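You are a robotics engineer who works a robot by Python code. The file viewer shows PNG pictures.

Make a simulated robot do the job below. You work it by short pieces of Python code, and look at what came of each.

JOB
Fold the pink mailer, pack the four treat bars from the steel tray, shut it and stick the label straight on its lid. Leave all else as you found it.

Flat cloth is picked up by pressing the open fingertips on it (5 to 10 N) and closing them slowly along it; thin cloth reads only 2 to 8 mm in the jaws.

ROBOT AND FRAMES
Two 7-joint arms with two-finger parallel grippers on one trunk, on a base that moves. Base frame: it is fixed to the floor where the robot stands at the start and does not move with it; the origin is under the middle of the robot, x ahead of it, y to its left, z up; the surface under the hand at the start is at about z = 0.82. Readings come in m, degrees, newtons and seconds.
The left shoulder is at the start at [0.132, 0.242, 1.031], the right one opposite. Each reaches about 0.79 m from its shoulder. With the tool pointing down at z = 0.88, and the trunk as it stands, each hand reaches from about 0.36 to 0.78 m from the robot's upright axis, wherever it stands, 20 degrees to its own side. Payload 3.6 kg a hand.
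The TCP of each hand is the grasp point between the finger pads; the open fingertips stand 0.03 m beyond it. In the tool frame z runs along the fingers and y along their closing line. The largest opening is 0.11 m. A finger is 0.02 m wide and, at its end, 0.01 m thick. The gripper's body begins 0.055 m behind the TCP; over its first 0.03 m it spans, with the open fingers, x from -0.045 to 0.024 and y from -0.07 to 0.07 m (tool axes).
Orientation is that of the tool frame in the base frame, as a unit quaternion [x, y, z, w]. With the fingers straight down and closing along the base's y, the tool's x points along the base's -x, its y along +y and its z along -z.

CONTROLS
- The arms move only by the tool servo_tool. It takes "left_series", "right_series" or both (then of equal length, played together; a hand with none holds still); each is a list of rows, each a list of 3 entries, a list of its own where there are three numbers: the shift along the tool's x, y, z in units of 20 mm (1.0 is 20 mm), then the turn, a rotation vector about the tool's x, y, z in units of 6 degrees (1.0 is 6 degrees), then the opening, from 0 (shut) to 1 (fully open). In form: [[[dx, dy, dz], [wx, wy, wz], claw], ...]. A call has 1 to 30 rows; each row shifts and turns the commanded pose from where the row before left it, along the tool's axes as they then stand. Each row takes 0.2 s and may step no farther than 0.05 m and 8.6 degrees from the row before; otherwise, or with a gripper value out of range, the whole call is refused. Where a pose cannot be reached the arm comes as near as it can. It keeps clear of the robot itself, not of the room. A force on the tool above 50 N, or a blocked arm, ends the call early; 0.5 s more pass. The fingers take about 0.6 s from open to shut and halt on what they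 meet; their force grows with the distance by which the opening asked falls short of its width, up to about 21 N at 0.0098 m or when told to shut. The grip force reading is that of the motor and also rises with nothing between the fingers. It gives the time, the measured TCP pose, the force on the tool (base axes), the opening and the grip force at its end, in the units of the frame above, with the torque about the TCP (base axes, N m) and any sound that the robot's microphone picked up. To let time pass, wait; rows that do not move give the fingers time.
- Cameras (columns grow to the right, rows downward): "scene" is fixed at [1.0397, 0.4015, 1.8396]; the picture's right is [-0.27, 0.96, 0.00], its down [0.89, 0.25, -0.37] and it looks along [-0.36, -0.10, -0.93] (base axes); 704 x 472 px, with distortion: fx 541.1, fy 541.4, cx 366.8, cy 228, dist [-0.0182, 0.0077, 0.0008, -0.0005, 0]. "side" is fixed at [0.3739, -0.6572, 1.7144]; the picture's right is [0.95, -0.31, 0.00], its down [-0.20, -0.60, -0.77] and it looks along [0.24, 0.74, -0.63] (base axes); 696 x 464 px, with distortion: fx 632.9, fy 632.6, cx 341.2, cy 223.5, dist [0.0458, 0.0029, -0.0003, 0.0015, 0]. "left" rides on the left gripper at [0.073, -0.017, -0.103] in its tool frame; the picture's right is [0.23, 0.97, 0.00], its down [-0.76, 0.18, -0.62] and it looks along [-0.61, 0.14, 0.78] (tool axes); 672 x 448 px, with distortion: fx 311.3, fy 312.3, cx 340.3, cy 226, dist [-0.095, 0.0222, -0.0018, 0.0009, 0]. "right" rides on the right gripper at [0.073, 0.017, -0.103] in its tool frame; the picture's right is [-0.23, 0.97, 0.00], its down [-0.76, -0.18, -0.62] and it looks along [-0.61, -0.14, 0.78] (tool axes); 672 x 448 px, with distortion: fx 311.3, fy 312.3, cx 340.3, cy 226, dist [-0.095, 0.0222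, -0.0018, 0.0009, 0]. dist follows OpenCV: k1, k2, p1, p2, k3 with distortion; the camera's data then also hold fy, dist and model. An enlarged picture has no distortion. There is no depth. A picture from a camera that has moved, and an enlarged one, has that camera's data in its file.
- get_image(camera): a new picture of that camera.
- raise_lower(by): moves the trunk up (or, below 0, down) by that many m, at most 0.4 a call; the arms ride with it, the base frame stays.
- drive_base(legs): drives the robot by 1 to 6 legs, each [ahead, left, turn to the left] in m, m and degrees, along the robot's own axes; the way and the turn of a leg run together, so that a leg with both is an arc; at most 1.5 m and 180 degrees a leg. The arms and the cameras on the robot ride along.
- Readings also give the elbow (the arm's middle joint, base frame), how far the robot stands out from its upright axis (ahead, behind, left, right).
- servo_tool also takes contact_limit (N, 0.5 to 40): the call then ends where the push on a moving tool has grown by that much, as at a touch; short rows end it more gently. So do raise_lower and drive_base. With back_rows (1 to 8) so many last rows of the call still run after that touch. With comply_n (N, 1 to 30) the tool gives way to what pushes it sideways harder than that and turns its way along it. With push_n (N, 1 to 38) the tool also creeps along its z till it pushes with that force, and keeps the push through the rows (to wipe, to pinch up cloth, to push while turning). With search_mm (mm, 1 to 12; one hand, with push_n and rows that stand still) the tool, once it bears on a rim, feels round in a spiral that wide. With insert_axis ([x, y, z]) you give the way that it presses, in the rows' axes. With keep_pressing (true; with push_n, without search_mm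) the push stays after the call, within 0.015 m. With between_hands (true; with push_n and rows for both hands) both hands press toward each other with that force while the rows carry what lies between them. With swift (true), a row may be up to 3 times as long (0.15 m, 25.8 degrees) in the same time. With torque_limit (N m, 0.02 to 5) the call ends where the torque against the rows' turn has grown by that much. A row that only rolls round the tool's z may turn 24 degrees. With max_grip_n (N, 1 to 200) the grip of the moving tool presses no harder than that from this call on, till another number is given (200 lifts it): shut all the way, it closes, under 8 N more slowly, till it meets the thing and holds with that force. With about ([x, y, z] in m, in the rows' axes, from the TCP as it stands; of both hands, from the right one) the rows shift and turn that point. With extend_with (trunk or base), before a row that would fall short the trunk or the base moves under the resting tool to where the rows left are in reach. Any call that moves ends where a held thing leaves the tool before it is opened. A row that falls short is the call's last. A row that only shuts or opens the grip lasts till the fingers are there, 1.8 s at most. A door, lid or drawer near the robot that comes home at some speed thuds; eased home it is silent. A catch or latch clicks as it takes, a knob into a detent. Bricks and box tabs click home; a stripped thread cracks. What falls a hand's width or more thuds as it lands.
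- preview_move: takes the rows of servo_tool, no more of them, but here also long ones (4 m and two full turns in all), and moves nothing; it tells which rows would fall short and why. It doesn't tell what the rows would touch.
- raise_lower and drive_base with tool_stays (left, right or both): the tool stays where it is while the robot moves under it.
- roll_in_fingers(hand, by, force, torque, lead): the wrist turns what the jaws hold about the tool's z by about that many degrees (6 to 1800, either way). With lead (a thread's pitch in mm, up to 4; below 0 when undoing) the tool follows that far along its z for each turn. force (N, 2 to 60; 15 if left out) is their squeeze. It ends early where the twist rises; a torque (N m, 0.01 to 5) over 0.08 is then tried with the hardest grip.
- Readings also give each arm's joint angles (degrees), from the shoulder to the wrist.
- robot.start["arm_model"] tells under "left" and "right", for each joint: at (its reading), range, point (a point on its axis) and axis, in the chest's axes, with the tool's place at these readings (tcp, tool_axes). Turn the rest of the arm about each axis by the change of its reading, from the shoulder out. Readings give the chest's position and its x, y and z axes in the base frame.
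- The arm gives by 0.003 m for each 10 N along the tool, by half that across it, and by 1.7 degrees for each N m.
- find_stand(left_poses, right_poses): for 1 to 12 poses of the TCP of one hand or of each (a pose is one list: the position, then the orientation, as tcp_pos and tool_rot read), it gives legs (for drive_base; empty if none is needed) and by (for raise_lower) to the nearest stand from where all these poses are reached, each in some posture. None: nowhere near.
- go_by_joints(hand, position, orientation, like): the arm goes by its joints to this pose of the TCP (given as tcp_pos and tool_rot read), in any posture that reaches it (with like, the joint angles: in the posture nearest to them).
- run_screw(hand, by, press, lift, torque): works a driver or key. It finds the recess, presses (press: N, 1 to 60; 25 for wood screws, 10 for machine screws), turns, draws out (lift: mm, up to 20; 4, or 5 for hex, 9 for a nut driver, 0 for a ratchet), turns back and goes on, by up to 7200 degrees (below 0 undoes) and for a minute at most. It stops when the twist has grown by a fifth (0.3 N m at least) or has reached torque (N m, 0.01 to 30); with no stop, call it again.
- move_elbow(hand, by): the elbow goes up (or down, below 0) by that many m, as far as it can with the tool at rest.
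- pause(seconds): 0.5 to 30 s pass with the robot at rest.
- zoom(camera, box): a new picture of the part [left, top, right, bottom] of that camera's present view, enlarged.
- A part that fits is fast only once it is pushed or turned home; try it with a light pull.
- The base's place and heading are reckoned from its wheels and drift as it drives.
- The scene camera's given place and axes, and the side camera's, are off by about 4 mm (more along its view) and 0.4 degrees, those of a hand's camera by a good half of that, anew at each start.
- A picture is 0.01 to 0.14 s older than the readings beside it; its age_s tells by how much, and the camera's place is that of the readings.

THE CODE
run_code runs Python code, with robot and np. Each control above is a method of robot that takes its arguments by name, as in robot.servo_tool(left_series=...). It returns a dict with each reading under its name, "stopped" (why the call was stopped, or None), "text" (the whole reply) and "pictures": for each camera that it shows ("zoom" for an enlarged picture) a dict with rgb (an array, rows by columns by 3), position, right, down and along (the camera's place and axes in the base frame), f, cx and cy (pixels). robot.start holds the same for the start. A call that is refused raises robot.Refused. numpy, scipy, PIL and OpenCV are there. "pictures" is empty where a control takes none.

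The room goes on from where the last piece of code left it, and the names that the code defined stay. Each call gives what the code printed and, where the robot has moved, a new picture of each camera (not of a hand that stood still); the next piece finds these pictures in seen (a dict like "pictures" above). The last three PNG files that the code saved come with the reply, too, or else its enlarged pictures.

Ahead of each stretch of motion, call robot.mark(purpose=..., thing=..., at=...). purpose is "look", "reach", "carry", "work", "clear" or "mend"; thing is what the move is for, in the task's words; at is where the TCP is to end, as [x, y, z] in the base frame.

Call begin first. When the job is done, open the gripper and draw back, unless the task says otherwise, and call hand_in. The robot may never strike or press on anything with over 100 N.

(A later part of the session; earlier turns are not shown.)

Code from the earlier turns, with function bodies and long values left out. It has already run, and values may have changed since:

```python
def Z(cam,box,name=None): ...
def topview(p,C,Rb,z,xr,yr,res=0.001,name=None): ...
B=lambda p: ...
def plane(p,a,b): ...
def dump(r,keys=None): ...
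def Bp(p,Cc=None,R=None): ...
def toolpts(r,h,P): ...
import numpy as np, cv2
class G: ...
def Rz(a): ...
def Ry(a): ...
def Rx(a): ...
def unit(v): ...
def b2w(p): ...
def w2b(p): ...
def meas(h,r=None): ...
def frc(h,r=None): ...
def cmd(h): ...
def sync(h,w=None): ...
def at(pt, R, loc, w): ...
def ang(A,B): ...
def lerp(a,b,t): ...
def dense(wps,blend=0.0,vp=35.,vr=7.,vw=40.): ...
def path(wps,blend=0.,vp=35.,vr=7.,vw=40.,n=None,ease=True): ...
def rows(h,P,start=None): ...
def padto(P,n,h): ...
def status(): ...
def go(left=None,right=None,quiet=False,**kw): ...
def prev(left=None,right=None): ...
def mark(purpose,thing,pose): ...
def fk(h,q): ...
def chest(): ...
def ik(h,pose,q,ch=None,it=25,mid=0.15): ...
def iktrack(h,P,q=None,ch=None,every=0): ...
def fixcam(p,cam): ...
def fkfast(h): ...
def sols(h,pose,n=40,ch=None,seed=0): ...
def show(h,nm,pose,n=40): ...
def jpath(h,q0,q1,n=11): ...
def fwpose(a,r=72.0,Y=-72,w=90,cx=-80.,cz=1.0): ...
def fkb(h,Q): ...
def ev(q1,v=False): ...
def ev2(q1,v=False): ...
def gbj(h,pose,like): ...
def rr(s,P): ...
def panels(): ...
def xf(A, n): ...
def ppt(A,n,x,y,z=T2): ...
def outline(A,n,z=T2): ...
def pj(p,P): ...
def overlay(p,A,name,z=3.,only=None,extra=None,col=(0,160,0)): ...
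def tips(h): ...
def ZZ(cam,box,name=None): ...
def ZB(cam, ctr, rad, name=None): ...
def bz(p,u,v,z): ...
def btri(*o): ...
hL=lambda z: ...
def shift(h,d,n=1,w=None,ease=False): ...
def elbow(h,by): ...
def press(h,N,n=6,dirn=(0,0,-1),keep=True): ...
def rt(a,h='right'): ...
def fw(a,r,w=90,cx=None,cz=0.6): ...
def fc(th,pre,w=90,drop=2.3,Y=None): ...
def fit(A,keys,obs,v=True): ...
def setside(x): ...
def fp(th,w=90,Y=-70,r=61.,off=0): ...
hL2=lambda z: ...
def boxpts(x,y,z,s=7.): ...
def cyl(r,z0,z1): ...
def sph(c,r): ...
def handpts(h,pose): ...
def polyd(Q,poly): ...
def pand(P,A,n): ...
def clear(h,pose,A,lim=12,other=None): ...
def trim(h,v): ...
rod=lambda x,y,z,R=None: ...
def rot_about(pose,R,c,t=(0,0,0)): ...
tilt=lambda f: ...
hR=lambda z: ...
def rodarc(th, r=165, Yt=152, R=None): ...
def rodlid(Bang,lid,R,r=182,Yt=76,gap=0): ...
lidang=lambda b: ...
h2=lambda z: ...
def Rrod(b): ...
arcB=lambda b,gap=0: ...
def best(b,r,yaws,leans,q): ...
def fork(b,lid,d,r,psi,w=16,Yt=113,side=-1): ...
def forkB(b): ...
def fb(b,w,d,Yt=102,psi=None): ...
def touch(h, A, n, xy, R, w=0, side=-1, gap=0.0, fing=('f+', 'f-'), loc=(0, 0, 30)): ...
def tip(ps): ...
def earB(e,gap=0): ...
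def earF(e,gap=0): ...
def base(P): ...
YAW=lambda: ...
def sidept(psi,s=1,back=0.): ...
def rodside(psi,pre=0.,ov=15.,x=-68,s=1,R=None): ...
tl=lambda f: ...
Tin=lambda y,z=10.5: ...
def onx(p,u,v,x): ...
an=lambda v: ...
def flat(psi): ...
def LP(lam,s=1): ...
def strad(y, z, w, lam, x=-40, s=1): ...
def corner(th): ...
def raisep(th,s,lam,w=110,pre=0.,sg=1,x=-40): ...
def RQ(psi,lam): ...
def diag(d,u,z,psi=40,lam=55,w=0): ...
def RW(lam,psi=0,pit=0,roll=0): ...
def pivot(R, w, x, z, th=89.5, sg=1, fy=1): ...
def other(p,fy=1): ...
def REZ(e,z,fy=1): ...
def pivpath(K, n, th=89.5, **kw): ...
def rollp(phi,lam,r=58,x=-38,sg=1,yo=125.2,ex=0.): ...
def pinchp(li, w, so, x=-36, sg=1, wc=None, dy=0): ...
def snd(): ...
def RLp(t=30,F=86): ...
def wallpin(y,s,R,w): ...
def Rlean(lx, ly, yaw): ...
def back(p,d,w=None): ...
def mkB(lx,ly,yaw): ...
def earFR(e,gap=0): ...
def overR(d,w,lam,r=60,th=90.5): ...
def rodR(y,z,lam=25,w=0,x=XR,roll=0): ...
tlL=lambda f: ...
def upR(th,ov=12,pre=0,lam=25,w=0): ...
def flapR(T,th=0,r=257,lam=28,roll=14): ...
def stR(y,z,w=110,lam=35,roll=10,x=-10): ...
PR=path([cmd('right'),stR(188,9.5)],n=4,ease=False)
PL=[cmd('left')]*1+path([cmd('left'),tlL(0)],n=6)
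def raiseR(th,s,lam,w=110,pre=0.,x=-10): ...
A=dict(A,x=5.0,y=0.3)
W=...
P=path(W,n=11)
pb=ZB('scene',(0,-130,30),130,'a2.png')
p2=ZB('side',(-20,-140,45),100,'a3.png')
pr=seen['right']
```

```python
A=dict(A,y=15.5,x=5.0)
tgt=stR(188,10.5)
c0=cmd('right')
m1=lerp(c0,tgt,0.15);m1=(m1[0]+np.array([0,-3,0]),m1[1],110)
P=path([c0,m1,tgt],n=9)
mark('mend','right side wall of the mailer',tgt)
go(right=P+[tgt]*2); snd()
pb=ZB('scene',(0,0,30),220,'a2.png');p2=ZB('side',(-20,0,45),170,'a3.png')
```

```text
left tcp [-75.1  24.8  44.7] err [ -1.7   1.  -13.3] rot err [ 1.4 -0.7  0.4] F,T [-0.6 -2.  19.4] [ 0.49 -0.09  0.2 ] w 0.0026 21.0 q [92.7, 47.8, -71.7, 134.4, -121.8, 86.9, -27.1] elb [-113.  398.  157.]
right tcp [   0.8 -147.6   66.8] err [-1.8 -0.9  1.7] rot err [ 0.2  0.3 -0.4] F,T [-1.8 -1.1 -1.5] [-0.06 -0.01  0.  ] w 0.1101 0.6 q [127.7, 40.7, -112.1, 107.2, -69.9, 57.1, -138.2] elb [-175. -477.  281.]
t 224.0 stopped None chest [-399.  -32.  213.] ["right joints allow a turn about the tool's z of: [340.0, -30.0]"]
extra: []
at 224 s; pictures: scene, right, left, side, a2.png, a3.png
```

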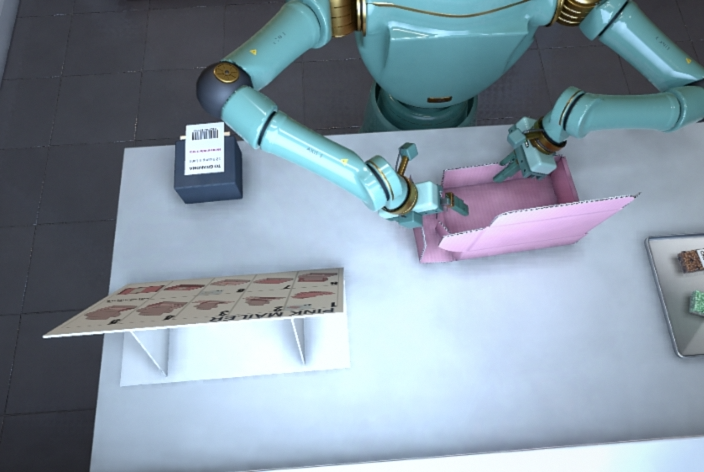

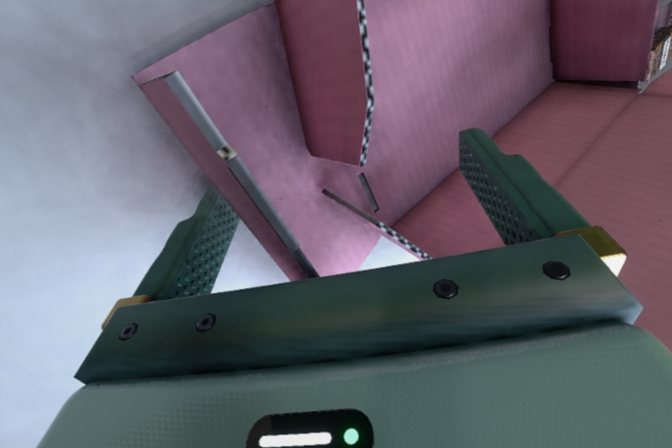

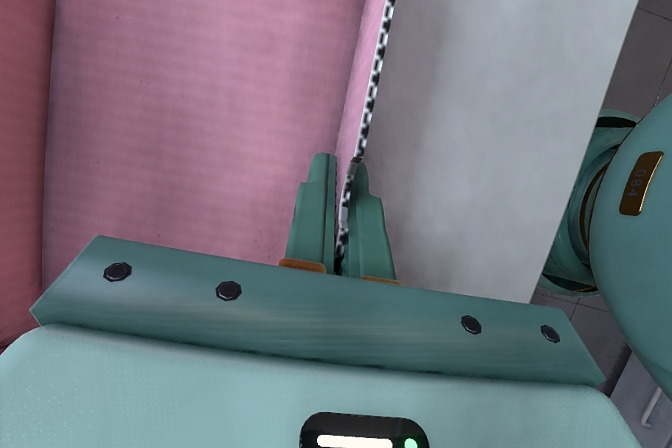

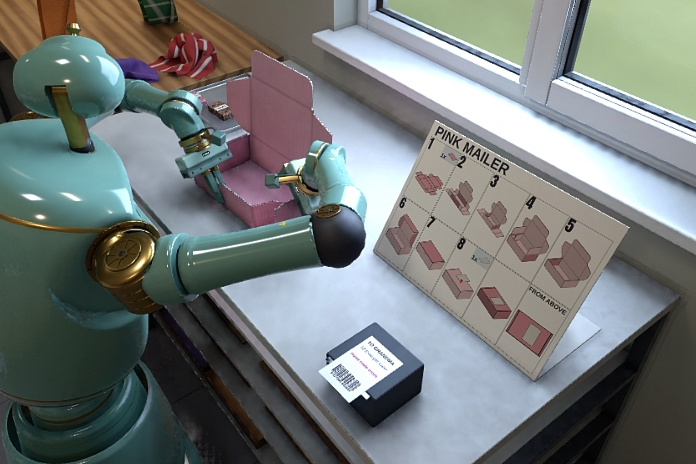

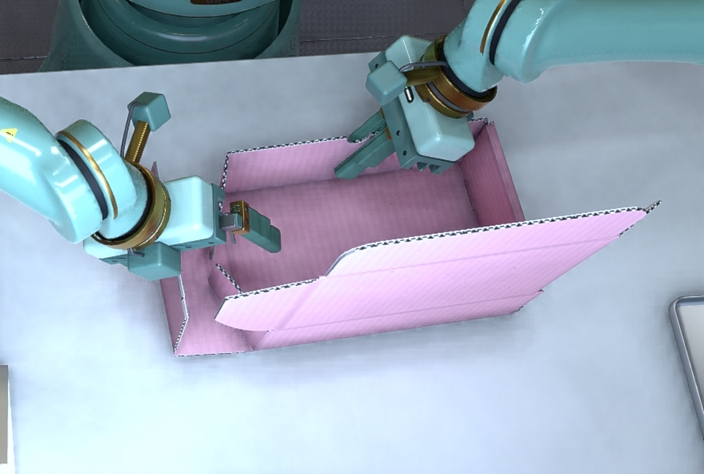

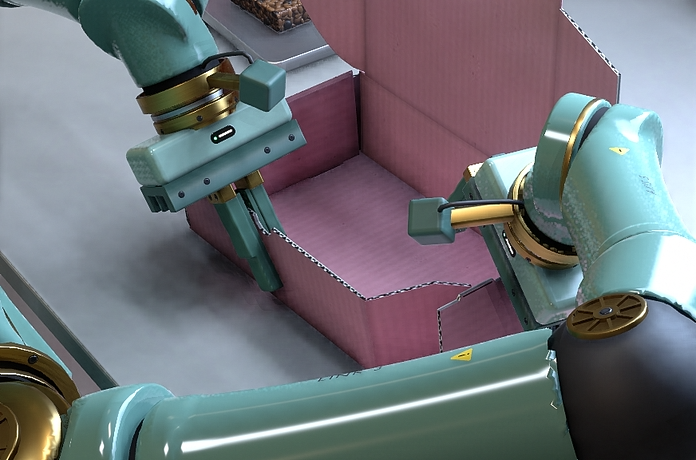

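```python
pr=seen['right']
pz=Z('right',(270,110,420,260),'a1.png');pc=ZB('scene',(10,-125,40),90,'a2.png')
obs=[(pr,173,73,'iR',(-73.3,-274,1.5)),(pr,133,76,'oR',(-80.5,-197,1.5)),(pr,274,5,'base',(-80,-124,2)),(pr,381,237,'base',(80,-124,2)),
(pb,187,317,'iR',(73.3,-274,1.5)),(pb,176,355,'oR',(80.5,-197,1.5)),(pb,254,350,'base',(80,-124,1.5)),(pb,228,152,'F',(-152,-120,1.5)),(pb,216,319,'dR',(220.5,-176,1.5)),(pb,517,313,'base',(80,124,1.5)),
(p2,439,309,'iR',(-73.3,-274,1.5)),(p2,365,298,'F',(-152,-120,1.5)),(p2,359,153,'base',(78.5,115,3)),(pr,361,163,'FR',(-135,-194.5,1.5)),(pr,311,154,'FR',(-86,-194.5,1.5)),(pr,323,191,'BR',(86,-194.5,1.5)),(pr,381,225,'BR',(135,-194.5,1.5)),(pb,216,264,'BR',(135,-194.5,1.5))]
A1=fit(dict(A,oR=16,sR=68,iR=13),['x','y','yaw','oR','sR','F','B','FR','BR'],obs)
for n,x in (('FR',-135),('FR',-86),('BR',135),('BR',86)): print(n,x,ppt(A1,n,x,-194.5).round(1))
print(tips('right'))
```

```text
{'x': 4.5, 'y': 16.0, 'yaw': -0.2, 'oR': 16.8, 'sR': 63.4, 'F': 86.1, 'B': 85.0, 'FR': 70.3, 'BR': 66.1} res mm [ 0.  -0.4  1.9 -1.4 -2.9 -1.1  0.3 -1.1  0.8  1.6  1.6  1.3 -2.4  1.7  0.4  1.6  0.7  0.5 -0.9 -1.   0.8  0.8 -0.8  1.2  2.2  0.6 -0.5 -0.8 -0.2
 -1.5 -0.1 -0.4 -1.6 -1.1  0.9  2.4]
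FR -135 [  -9.8 -129.1   61.1]
FR -86 [  -6.4 -129.1   12.3]
BR 135 [  20.9 -134.2   62.2]
BR 86 [  16.6 -134.2   13.4]
[[   1.7502  -84.5909   74.5643]
 [ -19.4226 -172.7823   12.1464]
 [  21.3765  -87.7991   72.4399]
 [   0.2038 -175.9905   10.022 ]]
at 224 s; pictures: a1.png, a2.png
```

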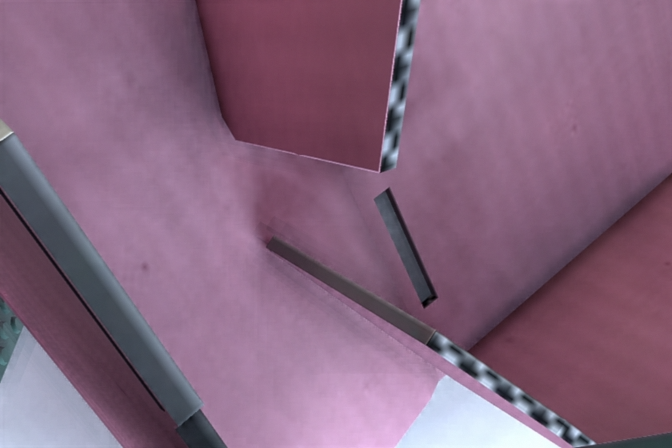

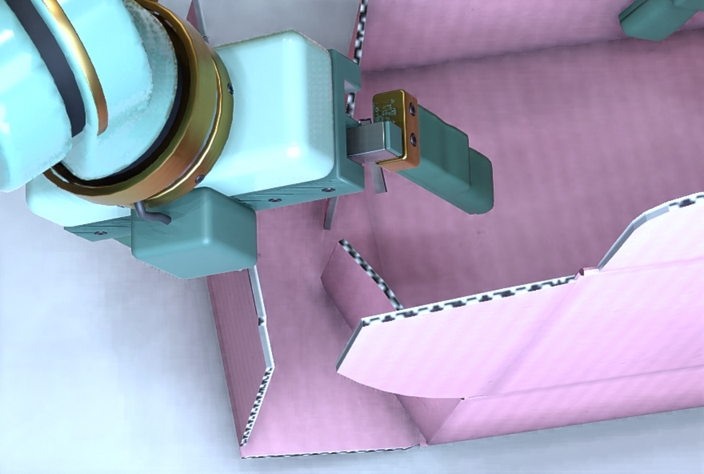

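```python
A=dict(A1)
def rR(th,s,lam,w=110,pre=0.,x=-10,roll=0):
    C=corner(th);l=np.radians(lam);a=np.radians(th)
    T=C-s*np.array([np.sin(l),np.cos(l)]);n=np.array([np.sin(a),-np.cos(a)])
    d=(T-np.array([124,1.5]))@n-1.5
    if d<0: T=T-d*n
    T=T-pre*np.array([np.cos(a),np.sin(a)])
    return stR(T[0],T[1],w,lam,roll=roll,x=x)
def lead(P,f=0.6,w0=None):
    out=[]
    for i,p in enumerate(P):
        nx=P[min(i+1,len(P)-1)][2]
        out.append((p[0],p[1],p[2]+f*min(0,nx-p[2])))
    return out
trim('right',(-1.0,-0.6,1.2))
N=14;P=[]
for i in range(1,N+1):
    f=min(1,i/7);w=np.interp(i,[0,1,N-1,N],[110,107,39,36])
    P.append(rR(16.2,11.5+f,35-11*f,w,pre=0.8,x=-12+13*f,roll=10*(1-f)))
Am=dict(A,oR=16.2)
for p in P: print(other(p,-1),round(p[2]),{k:v for k,v in clear('right',p,Am,lim=6,other=cmd('left')).items() if not k.startswith('f-')})
iktrack('right',P)
```

```text
[   6. -101.   68.] 107 {}
[   4. -104.   63.] 101 {}
[   3. -107.   58.] 96 {'body:iR': 5.0}
[   2. -110.   53.] 90 {'body:iR': 3.8}
[   1. -114.   48.] 84 {'body:iR': 2.9}
[   1. -118.   43.] 79 {'body:iR': 2.2}
[   1. -123.   39.] 73 {'body:iR': 1.8}
[   1. -128.   36.] 67 {'body:iR': 0.3}
[   1. -133.   34.] 62 {'f+:FR': 3.5, 'body:iR': 2.0}
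[   1. -138.   32.] 56 {'f+:FR': 2.6, 'f+:BR': 4.3, 'body:iR': 0.3}
[   1. -143.   29.] 50 {'f+:FR': 1.6, 'f+:BR': 3.1, 'body:iR': 1.0}
[   1. -148.   27.] 45 {'f+:FR': 1.1, 'f+:BR': 2.0, 'body:iR': 0.4}
[   1. -154.   25.] 39 {'f+:FR': 1.1, 'f+:BR': 1.3, 'f+:iR': 4.0, 'body:iR': 0.4}
[   1. -156.   24.] 36 {'f+:FR': 1.3, 'f+:BR': 1.3, 'f+:iR': 1.4, 'body:iR': 1.1}
right ik worst 0.0 min margin 25.2 q [ 131.   37. -117.  106.  -77.   63. -147.] elbow [-170. -464.  294.]
at 224 s; pictures: none, as the robot has not moved
```

```python
N=8;P=[]
for i in range(1,N+1):
    f=min(1,i/7);w=np.interp(i,[0,1,N],[110,107,66])
    P.append(rR(16.2,11.3,35-5*f,w,pre=0.8,x=-12+13*f,roll=10*(1-f)))
mark('mend','right ears of the mailer',rR(16.2,11.3,30,36,x=1))
go(right=lead(P)+[P[-1]])
pz=Z('right',(290,100,470,260),'a1.png');pc=ZB('scene',(10,-125,40),70,'a2.png')
```

```text
left tcp [-73.8  25.5  45.4] err [ -0.4   1.7 -12.6] rot err [ 0.8 -0.9  1.1] F,T [ 2.3  0.2 21.2] [ 0.33 -0.17  0.48] w 0.0027 20.9 q [92.4, 48.2, -71.5, 134.6, -122.1, 86.4, -26.5] elb [-118.  401.  152.]
right tcp [   5.6 -158.6   53.9] err [0.7 0.5 0.8] rot err [ 0.   0.1 -0.2] F,T [-0.1 -0.7 -0.8] [ 0.   -0.01  0.03] w 0.0668 0.1 q [128.2, 39.3, -113.5, 106.1, -74.0, 60.4, -148.2] elb [-172. -472.  284.]
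t 225.9 stopped None chest [-399.  -32.  213.] ["right joints allow a turn about the tool's z of: [340.0, -20.0]"]
at 226 s; pictures: scene, right, side, a1.png, a2.png
```

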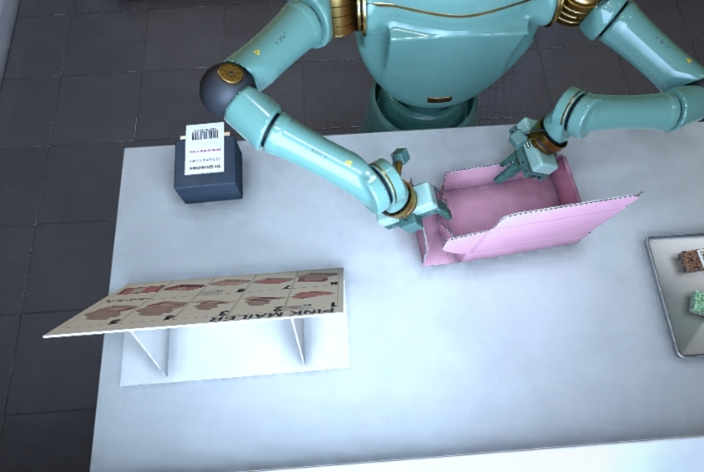

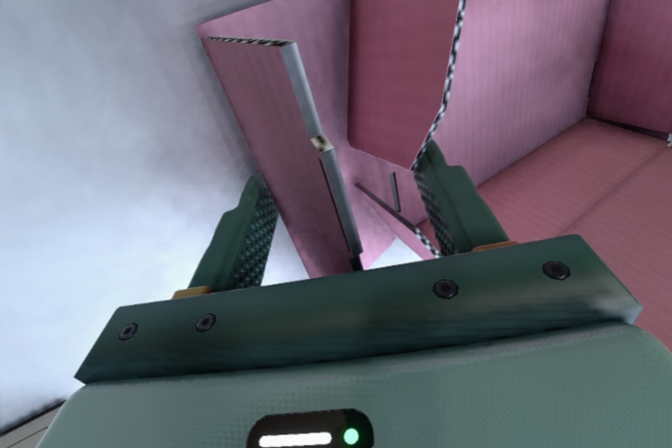

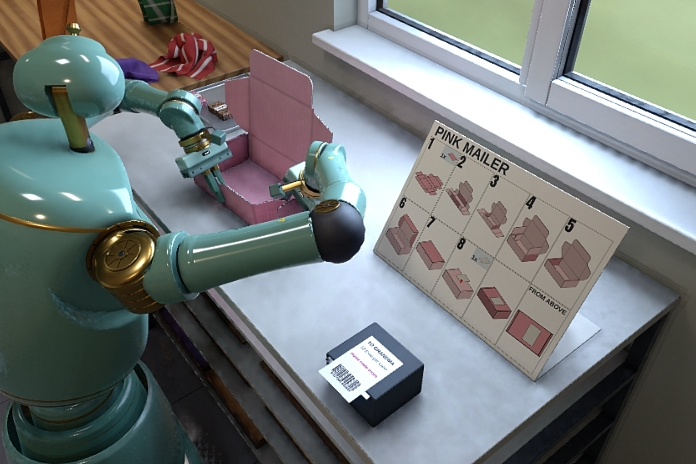

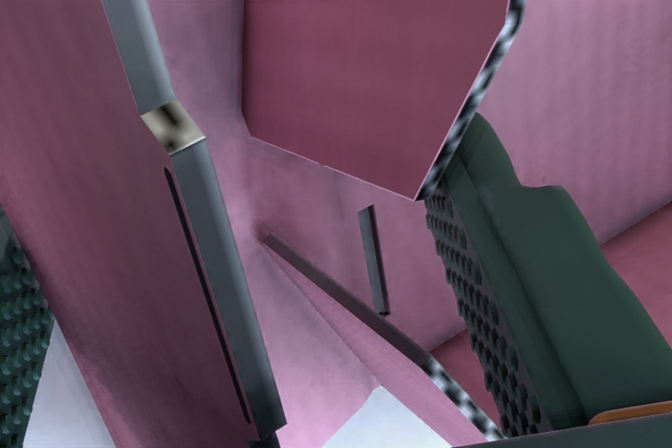

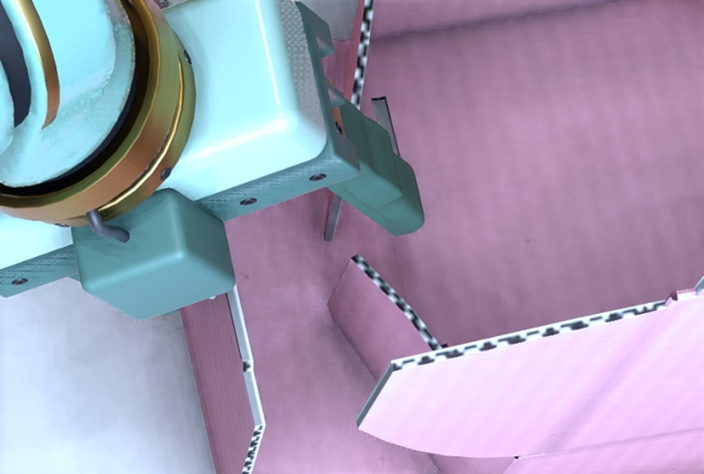

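```python
print('FR top',bz(pz,420,199,61),'bot',bz(pz,251,135,12.3))
print('BR top',bz(pz,428,359,62),'bot',bz(pz,267,237,13.4), btri((pz,428,359),(pc,355,258)), btri((pz,251,135),(pc,329,239)))
print(tips('right'))
pr=seen['right'];print('corner',bz(pr,198,29,22))
```

```text
FR top [  -1.8 -126.1   61. ] bot [   1.3 -126.8   12.3]
BR top [  27.1 -128.8   62. ] bot [  22.9 -129.1   13.4] (array([  24.8, -130.7,   64.2]), [0.0003, 0.0003]) (array([  -0.6, -127.9,   15.9]), [0.0007, 0.0007])
[[  -4.151  -114.5737   44.6557]
 [  -4.5922 -172.4072   11.2292]
 [  15.8485 -114.7075   44.6231]
 [  15.4073 -172.5409   11.1966]]
corner [ -68.4 -177.    22. ]
at 226 s; pictures: none, as the robot has not moved
```

```python
pb=ZB('scene',(0,0,30),220,'a2.png')
overlay(pb,dict(A,x=6,yaw=2.2,oR=16),'a3.png')
```

```text
at 226 s; pictures: a2.png, a3.png
```

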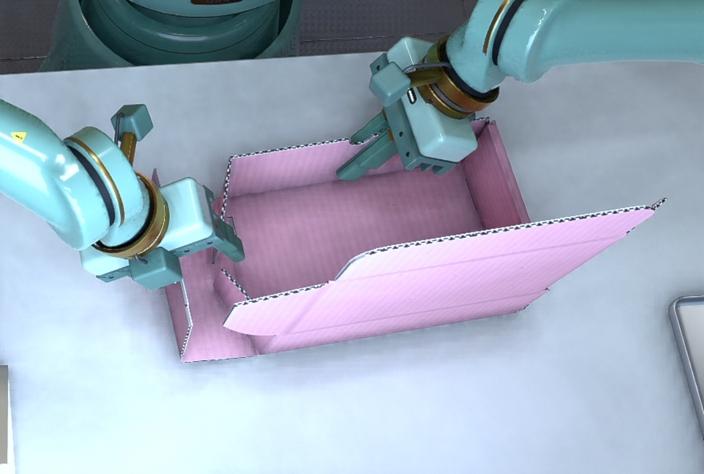

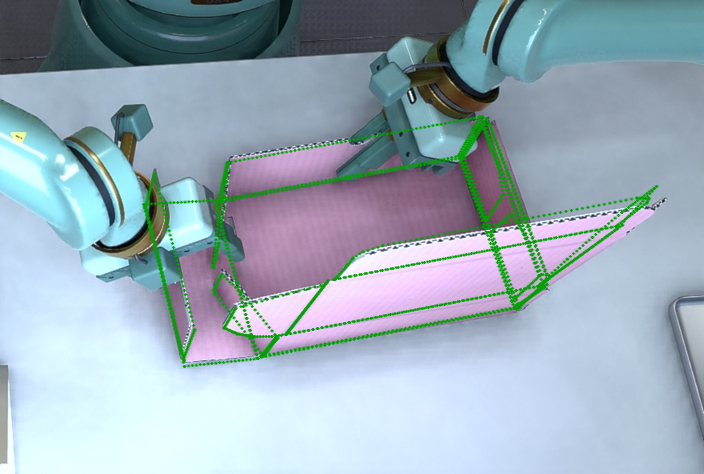

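```python
obs=[(pr,290,42,'iR',(-73.3,-274,1.5)),(pr,198,29,'oR',(-80.5,-197,1.5)),(pr,396,236,'base',(80,-124,2)),
(pb,191,323,'iR',(73.3,-274,1.5)),(pb,182,361,'oR',(80.5,-197,1.5)),(pb,260,355,'base',(80,-124,1.5)),(pb,231,157,'F',(-152,-120,1.5)),(pb,224,325,'dR',(220.5,-176,1.5)),(pb,521,310,'base',(80,124,1.5)),(pb,490,119,'oL',(-80.5,197,1.5)),
(pz,420,199,'FR',(-135,-194.5,1.5)),(pz,251,135,'FR',(-86,-194.5,1.5)),(pz,267,237,'BR',(86,-194.5,1.5)),(pz,428,359,'BR',(135,-194.5,1.5)),(pc,355,258,'BR',(135,-194.5,1.5)),(pc,329,239,'FR',(-86,-194.5,1.5))]
A1=fit(dict(A,x=6,yaw=2,oR=16),['x','y','yaw','oR','sR','F','B','FR','BR'],obs)
for n,x in (('FR',-135),('FR',-86),('BR',135),('BR',86)): print(n,x,ppt(A1,n,x,-194.5).round(1))
Rb,tb=xf(A1,'base');print((Rb.T@(tips('right')-tb).T).T)
```

```text
{'x': 6.1, 'y': 18.3, 'yaw': 1.4, 'oR': 18.2, 'sR': 60.1, 'F': 85.3, 'B': 85.2, 'FR': 70.3, 'BR': 67.5} res mm [-0.9  0.2 -0.4 -2.  -1.1  1.8  1.4  2.1  2.8  1.2 -2.3  1.1 -1.5  0.6  0.4  0.6 -0.8 -0.5  2.  -0.2 -0.4 -2.2 -0.2 -1.9 -1.  -0.9 -0.9 -0.6  1.1
  1.3 -0.2  0.8]
FR -135 [  -5.  -127.1   62.1]
FR -86 [  -0.9 -127.    13.2]
BR 135 [  25.7 -129.8   62.1]
BR 86 [  21.6 -129.9   13.2]
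[[ -13.4944 -132.5836   44.6557]
 [ -15.3484 -190.389    11.2292]
 [   6.4959 -133.2059   44.6231]
 [   4.6418 -191.0114   11.1966]]
at 226 s; pictures: none, as the robot has not moved
```

```python
A=dict(A1,x=7.5,y=17.4,oR=16.3,sR=63,iR=13)
XO=-6.0
print(rR(16.3,11.3,30,66,pre=0.3,x=XO)[0],cmd('right')[0],meas('right')[0])
def inn(p):
    Rb,tb=xf(A,'base');c=[Rb.T@(p[0]+p[1]@np.array([i,p[2]/2+10,30])-tb) for i in (10,-10)];return np.array(c).round().tolist()
def show(p,AA): print(round(p[2]),inn(p),{k:v for k,v in clear('right',p,AA,lim=6,other=cmd('left')).items() if not k.startswith('f-')})
for w,ro in [(60,6),(52,7),(45,8),(40,8.5),(37,8.5),(37,0),(37,-8),(38,-13)]: show(rR(16.3,11.3,30,w,0.3,XO,ro),A)
print()
for w,ro,e in [(50,-12,76),(60,-10,84),(70,-8,92)]: show(rR(16.3,11.3,30,w,0.3,XO,ro),dict(A,FR=e))
print()
for w,ro in [(45,0),(38,5),(36,12),(35,20),(35,27)]: show(rR(16.3,11.3,30,w,0.3,XO,ro),dict(A,FR=91,F=91))
for w,ro,e in [(45,27,73),(55,25,81),(65,22,90)]: show(rR(16.3,11.3,30,w,0.3,XO,ro),dict(A,FR=91,F=91,BR=e))
iktrack('right',path([cmd('right'),rR(16.3,11.3,30,38,0.3,XO,-13),rR(16.3,11.3,30,70,0.3,XO,-8)]))
```

```text
[   5.7908 -158.2401   53.3278] [   4.8888 -159.1015   53.0648] [   5.5701 -158.5692   53.9   ]
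60 [[-9.0, -129.0, 46.0], [11.0, -131.0, 45.0]] {'f+:FR': 3.2, 'f+:BR': 3.8, 'body:iR': 5.6}
52 [[-8.0, -136.0, 42.0], [11.0, -138.0, 40.0]] {'f+:FR': 1.9, 'f+:BR': 2.3, 'body:iR': 5.6}
45 [[-8.0, -142.0, 38.0], [12.0, -144.0, 37.0]] {'f+:FR': 2.2, 'f+:BR': 1.3, 'f+:iR': 0.9, 'body:iR': 5.6}
40 [[-8.0, -146.0, 36.0], [11.0, -149.0, 34.0]] {'f+:FR': 2.6, 'f+:BR': 0.8, 'f+:iR': -1.5, 'body:iR': 5.6}
37 [[-9.0, -149.0, 34.0], [11.0, -151.0, 33.0]] {'f+:FR': 3.1, 'f+:BR': 1.8, 'f+:iR': -1.5, 'body:iR': 5.6}
37 [[-16.0, -148.0, 34.0], [4.0, -148.0, 34.0]] {'f+:FR': 1.1, 'f+:iR': -1.1, 'body:iR': 5.8}
37 [[-22.0, -151.0, 33.0], [-3.0, -149.0, 34.0]] {'f+:FR': 2.5, 'f+:iR': -1.4, 'body:iR': 5.6}
38 [[-27.0, -153.0, 32.0], [-7.0, -149.0, 34.0]] {'f+:FR': 2.3, 'f+:iR': -1.3, 'body:iR': 5.6}

50 [[-28.0, -142.0, 38.0], [-9.0, -138.0, 40.0]] {'f+:FR': -1.3, 'f+:iR': 3.8, 'body:iR': 5.6}
60 [[-28.0, -132.0, 44.0], [-8.0, -129.0, 45.0]] {'f+:FR': -0.4, 'body:iR': 5.6}
70 [[-27.0, -123.0, 49.0], [-7.0, -121.0, 50.0]] {'f+:FR': 1.1, 'body:iR': 5.6}

45 [[-16.0, -141.0, 38.0], [4.0, -141.0, 38.0]] {'f+:iR': 4.0, 'body:iR': 5.6}
38 [[-12.0, -148.0, 35.0], [8.0, -149.0, 34.0]] {'f+:BR': 3.9, 'f+:iR': -1.4, 'body:iR': 5.6}
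36 [[-6.0, -150.0, 33.0], [13.0, -154.0, 31.0]] {'f+:BR': 2.9, 'f+:iR': -1.3, 'body:iR': 5.6}
35 [[-0.0, -153.0, 32.0], [19.0, -158.0, 29.0]] {'f+:BR': 5.5, 'f+:iR': -1.4, 'body:iR': 5.6}
35 [[6.0, -154.0, 31.0], [23.0, -162.0, 26.0]] {'f+:iR': -1.5, 'body:iR': 5.6}
45 [[10.0, -147.0, 35.0], [28.0, -155.0, 31.0]] {'f+:BR': 2.7, 'f+:iR': -1.5, 'body:iR': 5.7}
55 [[12.0, -138.0, 40.0], [31.0, -145.0, 36.0]] {'f+:BR': 4.6, 'f+:iR': 0.4, 'body:iR': 5.6}
65 [[13.0, -129.0, 46.0], [31.0, -135.0, 42.0]] {'body:iR': 5.6}
right ik worst 0.0 min margin 7.3 q [ 125.   40. -109.  106.  -78.   64. -157.] elbow [-172. -477.  270.]
at 226 s; pictures: none, as the robot has not moved
```

```python
trim('right',(0.4,0.3,0.5))
P=[rR(16.3,11.3,30,w,0.3,XO,ro) for w,ro in [(65,3),(62,5.5),(57,6.5),(52,7),(47,7.5),(42,7.5),(38,7)]]
go(right=lead(P,0.4)+[P[-1]])
pz=Z('right',(250,90,450,270),'a1.png');pc=ZB('scene',(10,-125,40),70,'a2.png')
```

```text
left tcp [-73.9  25.7  45.3] err [ -0.6   1.9 -12.7] rot err [ 0.8 -1.1  1.2] F,T [ 1.8  1.3 20.4] [ 0.3  -0.27  0.52] w 0.0027 21.2 q [92.4, 48.3, -71.5, 134.7, -122.3, 86.4, -26.4] elb [-118.  397.  152.]
right tcp [   9.8 -170.8   45.1] err [ 1.3  0.7 -0.5] rot err [-0.   0.4 -0.4] F,T [ 0.4  0.1 -1.8] [-0.05 -0.08  0.03] w 0.0363 0.4 q [127.2, 40.4, -114.2, 104.6, -73.2, 61.6, -146.0] elb [-173. -475.  278.]
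t 227.8 stopped None chest [-399.  -32.  213.] ["right joints allow a turn about the tool's z of: [340.0, -20.0]"]
at 228 s; pictures: scene, right, side, a1.png, a2.png
```

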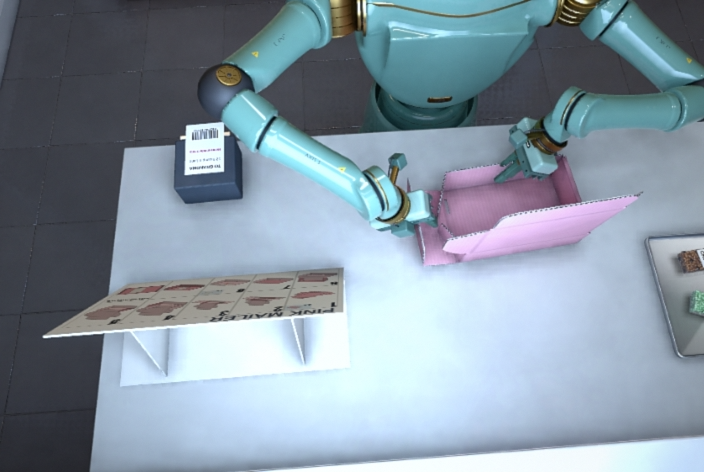

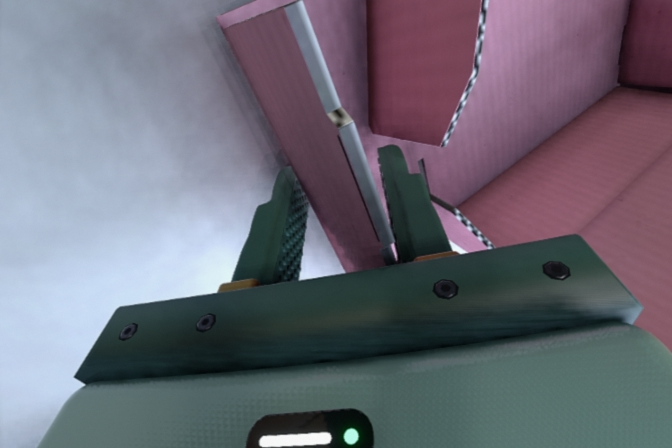

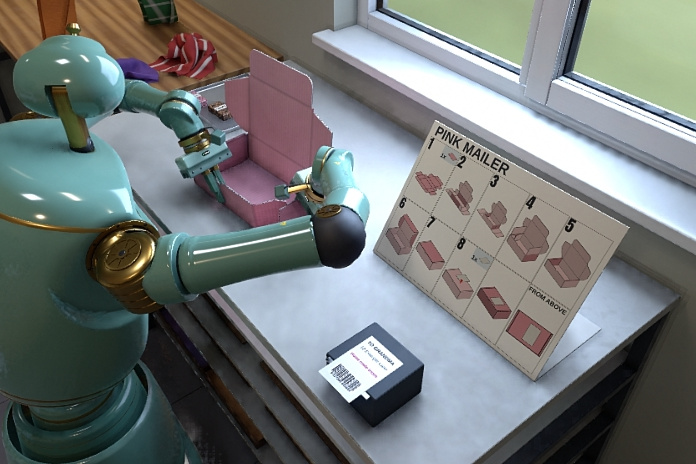

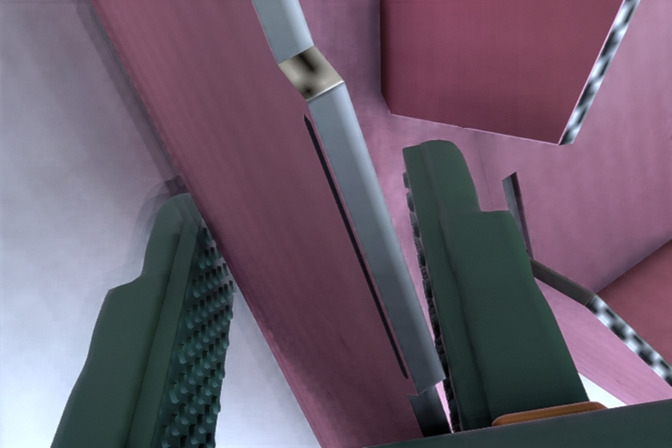

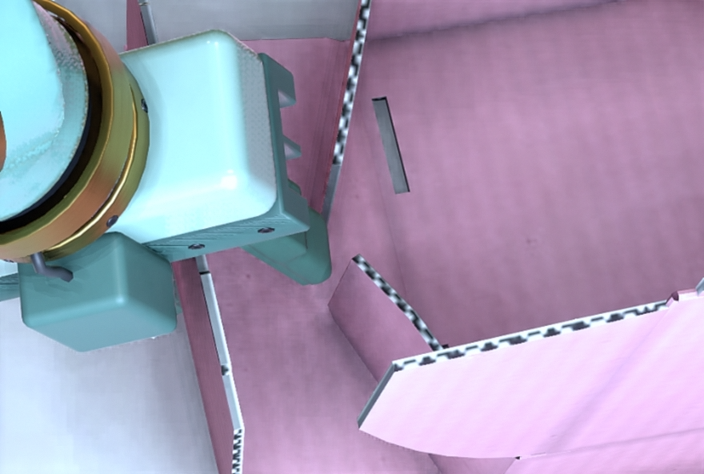

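```python
trim('right',(0.8,0.4,0))
P=[rR(16.3,11.3,30,w,0.3,XO,ro) for w,ro in [(38,3),(38,-2),(38,-7),(39,-11),(45,-11),(52,-10),(59,-9),(65,-8),(70,-7.5),(72,-7.5)]]
mark('work','right front ear of the mailer',P[-1])
go(right=P+[P[-1]],quiet=True)
sync('left',0)
c=cmd('left');cre=base((-80,9,1.5))
PL=[rot_about(c,YAW()@Ry(a)@YAW().T,cre) for a in (1,2.5,4,5.5,6.7,6.7)]
ax=[float(v) for v in c[1].T@np.array([0,0,-1.])]
mark('work','front wall of the mailer',PL[-1])
go(left=PL,push_n=20,insert_axis=ax,keep_pressing=True);snd()
pz=robot.get_image(camera='right')['pictures']['right'];pc=ZB('scene',(-10,-105,40),100,'a2.png');p2=ZB('side',(-40,-90,35),90,'a3.png')
```

```text
left tcp [-72.6  26.6  45.3] err [-0.   0.4  0.1] rot err [ 0.2 -1.2  0.3] F,T [-13.6   9.   22.2] [ 0.13 -1.05  0.02] w 0.0051 20.9 q [91.8, 47.8, -70.6, 130.7, -115.6, 87.2, -30.8] elb [-115.  396.  154.]
right tcp [   3.8 -161.5   50.5] err [ 2.7 -4.3 -3.5] rot err [-1.2  0.1 -2.1] F,T [ 11.1  -7.7 -10.2] [-0.71 -0.06 -0.88] w 0.0713 0.2 q [128.4, 39.3, -113.8, 106.7, -75.6, 60.8, -154.3] elb [-172. -474.  285.]
t 232.2 stopped None chest [-400.  -31.  214.] ["left joints allow a turn about the tool's z of: [140.0, -240.0]"]
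extra: []
at 232 s; pictures: scene, right, left, side, a2.png, a3.png
```

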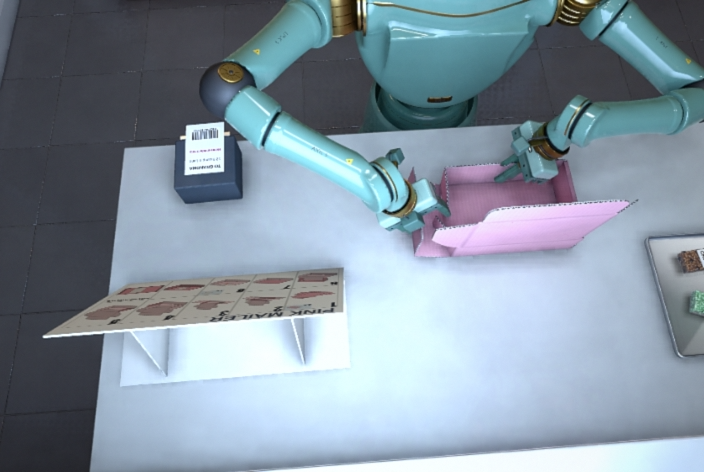

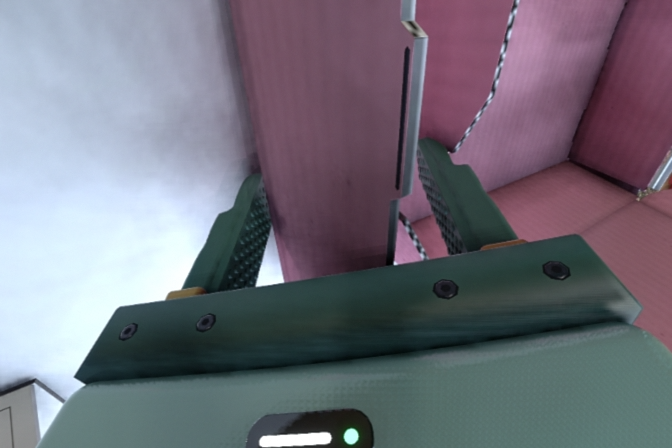

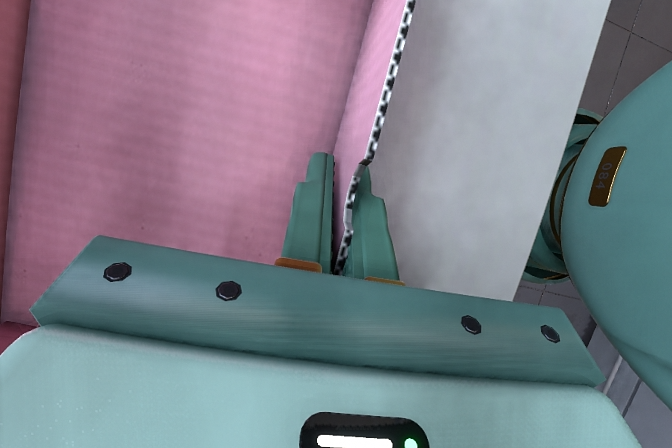

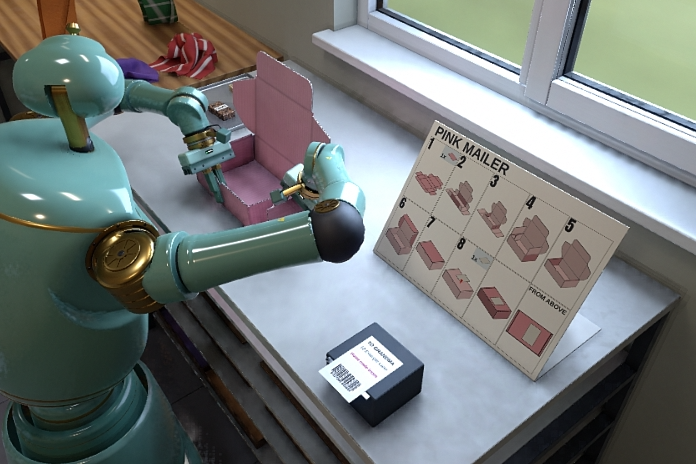

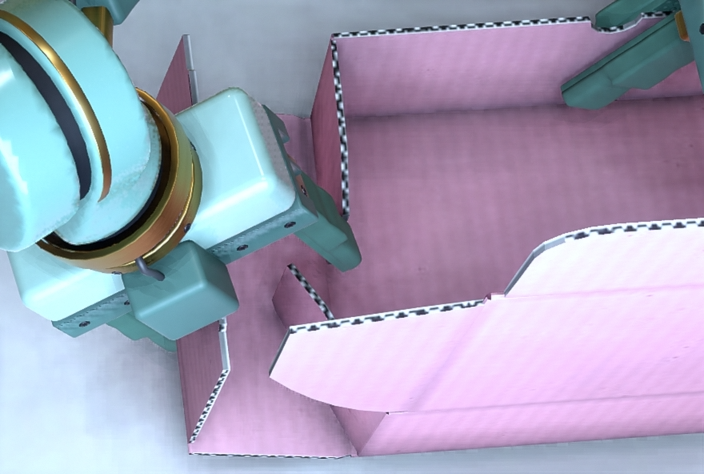

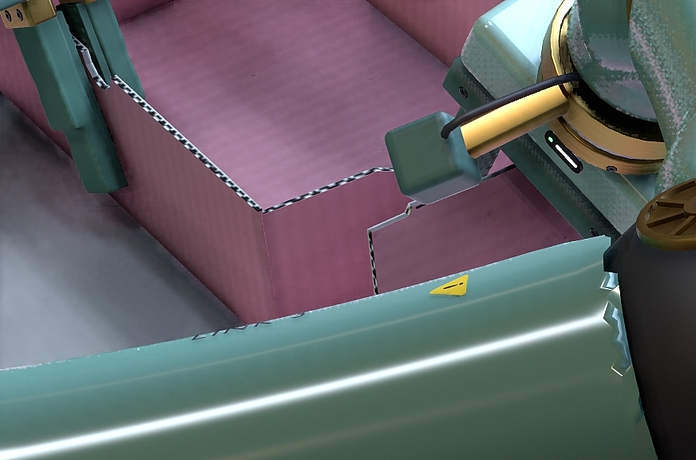

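```python
pb=ZB('scene',(0,0,30),220,'a1.png');pl=robot.get_image(camera='left')['pictures']['left']
print('F top',btri((pc,333,35),(p2,262,210)), [bz(pl,u,v,73.5) for u,v in ((411,2),(370,150),(341,268))])
print('flap',btri((pc,186,36),(p2,370,231)))
print('ear tip',btri((pz,453,151),(pc,346,216)))
print(tips('right'),tips('left'))
```

```text
F top (array([ -87.3, -101.7,   76.5]), [0.0003, 0.0003]) [array([-78. , -42. ,  73.5]), array([-73.7,   3.7,  73.5]), array([-71.4,  42.1,  73.5])]
flap (array([ -84. , -166.9,  101.9]), [0.0003, 0.0003])
ear tip (array([ -11.6, -110.3,   60.9]), [0.0002, 0.0002])
[[ -10.263  -117.0482   40.6096]
 [  -1.7284 -179.1126    6.5675]
 [   9.593  -114.9943   41.843 ]
 [  18.1276 -177.0586    7.8009]] [[-76.1754   3.2476  24.1186]
 [-71.0779   3.1282  24.0109]
 [-75.9743  20.6772  14.3121]
 [-70.8768  20.5578  14.2044]]
at 232 s; pictures: a1.png
```

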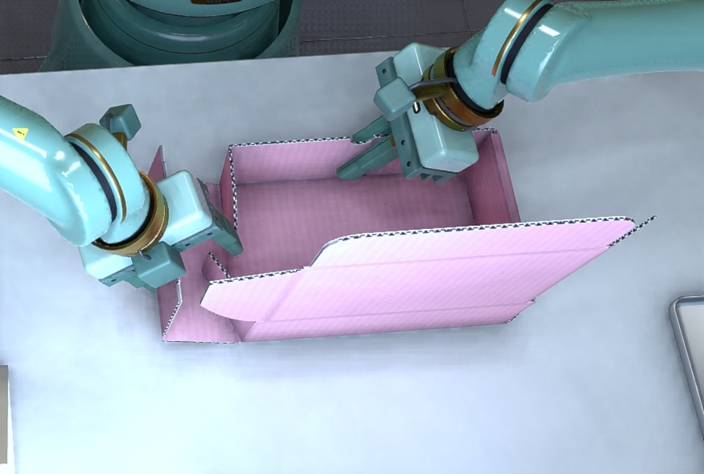

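```python
obs=[(pc,186,36,'iR',(-73.3,-274,1.5)),(p2,370,231,'iR',(-73.3,-274,1.5)),(pc,333,35,'F',(-152,-120,1.5)),(p2,262,210,'F',(-152,-120,1.5)),(pc,227,371,'iR',(73.3,-274,1.5)),(pc,189,453,'oR',(80.5,-197,1.5)),(pc,356,457,'base',(80,-124,1.5)),(pc,311,117,'base',(-80,-124,1.5)),
(pb,507,323,'base',(80,124,1.5)),(pb,495,129,'oL',(-80.5,197,1.5)),(pc,270,377,'dR',(220.5,-176,1.5)),
(pz,453,151,'FR',(-135,-194.5,1.5)),(pc,346,216,'FR',(-135,-194.5,1.5)),(pc,291,266,'BR',(135,-194.5,1.5)),(pc,274,300,'BR',(86,-194.5,1.5)),(pl,411,2,'F',(-152,-58,1.5))]
A1=fit(dict(A,x=5,yaw=-6,FR=90,F=90),['x','y','yaw','oR','sR','F','B','FR','BR'],obs[:-1])
for n,x in (('FR',-135),('FR',-86),('BR',135),('BR',86)): print(n,x,ppt(dict(A1,x=0,y=0,yaw=0),n,x,-194.5).round(1))
Rb,tb=xf(A1,'base');print((Rb.T@(tips('right')-tb).T).T);print((Rb.T@(tips('left')-tb).T).T)
overlay(pb,A1,'a1.png')
```

```text
{'x': 3.8, 'y': 12.1, 'yaw': -4.7, 'oR': 18.3, 'sR': 65.8, 'F': 88.7, 'B': 84.9, 'FR': 88.2, 'BR': 67.1} res mm [ 0.1 -0.1 -0.2  1.1  0.2  1.6 -0.6  1.8  0.2 -0.3  1.7  0.  -2.1  0.2 -3.4  1.   0.8 -0.3  2.6  0.2 -0.2 -0.1 -1.1 -2.8  0.3 -0.   0.1  0.8  1.
  1.3]
FR -135 [  -6.8 -122.3   58.2]
FR -86 [  -5.7 -122.3    9.2]
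BR 135 [  16.5 -149.    62.4]
BR 86 [  12.2 -149.    13.6]
[[  -3.4335 -129.8662   40.6096]
 [  10.1579 -191.0226    6.5675]
 [  16.1874 -126.1922   41.843 ]
 [  29.7788 -187.3486    7.8009]]
[[-78.9811 -15.3757  24.1186]
 [-73.891  -15.077   24.0109]
 [-80.2089   2.0118  14.3121]
 [-75.1188   2.3105  14.2044]]
at 232 s; pictures: a1.png
```

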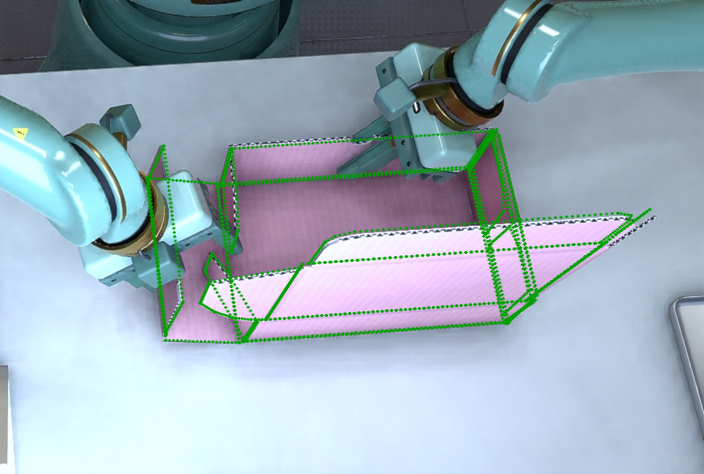

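```python
A=dict(A1,yaw=-5.2,x=4.2,y=12.3,F=89.5,oR=14)
sync('left',0);c=cmd('left')
RR_=Rz(-4.6)@YAW()@Ry(-0.8)@YAW().T
PL=path([c,(c[0]+np.array([-2.6,1.3,0]),RR_@c[1],0)],n=5,ease=False)
tg=rR(14,11,30,70,0.3,x=21.5,roll=-10)
print(cmd('right')[0],tg[0],meas('right')[0],inn(tg))
PR=path([cmd('right'),tg],n=4,ease=False)
mark('mend','pink mailer',tg)
go(right=PR,quiet=True)
ax=[float(v) for v in c[1].T@np.array([0,0,-1.])]
go(left=PL,push_n=20,insert_axis=ax,keep_pressing=True)
pz=robot.get_image(camera='right')['pictures']['right'];pc=ZB('scene',(-10,-105,40),100,'a2.png');pb=ZB('scene',(0,0,30),220,'a1.png')
```

```text
[   1.0639 -157.1543   54.0212] [   3.5496 -165.0098   50.5978] [   3.7928 -161.4952   50.5   ] [[-2.0, -125.0, 46.0], [17.0, -122.0, 48.0]]
left tcp [-71.2  25.9  44.3] err [ 4.1 -2.  -1. ] rot err [0.4 0.8 0.9] F,T [-0.2 -1.1 21.8] [ 0.68 -0.52  0.18] w 0.0028 20.9 q [92.3, 47.3, -71.1, 129.0, -113.6, 87.6, -36.0] elb [-112.  395.  154.]
right tcp [   2.2 -164.7   48.9] err [-1.3  0.3 -1.7] rot err [-0.3  0.1 -0.6] F,T [ 2.4 -1.4 -3.4] [-0.12 -0.04 -0.16] w 0.0702 0.1 q [128.5, 41.0, -114.3, 109.0, -77.5, 57.6, -149.5] elb [-180. -480.  282.]
t 234.6 stopped None chest [-399.  -31.  214.] ["left joints allow a turn about the tool's z of: [140.0, -240.0]"]
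at 235 s; pictures: scene, right, left, side, a2.png, a1.png
```

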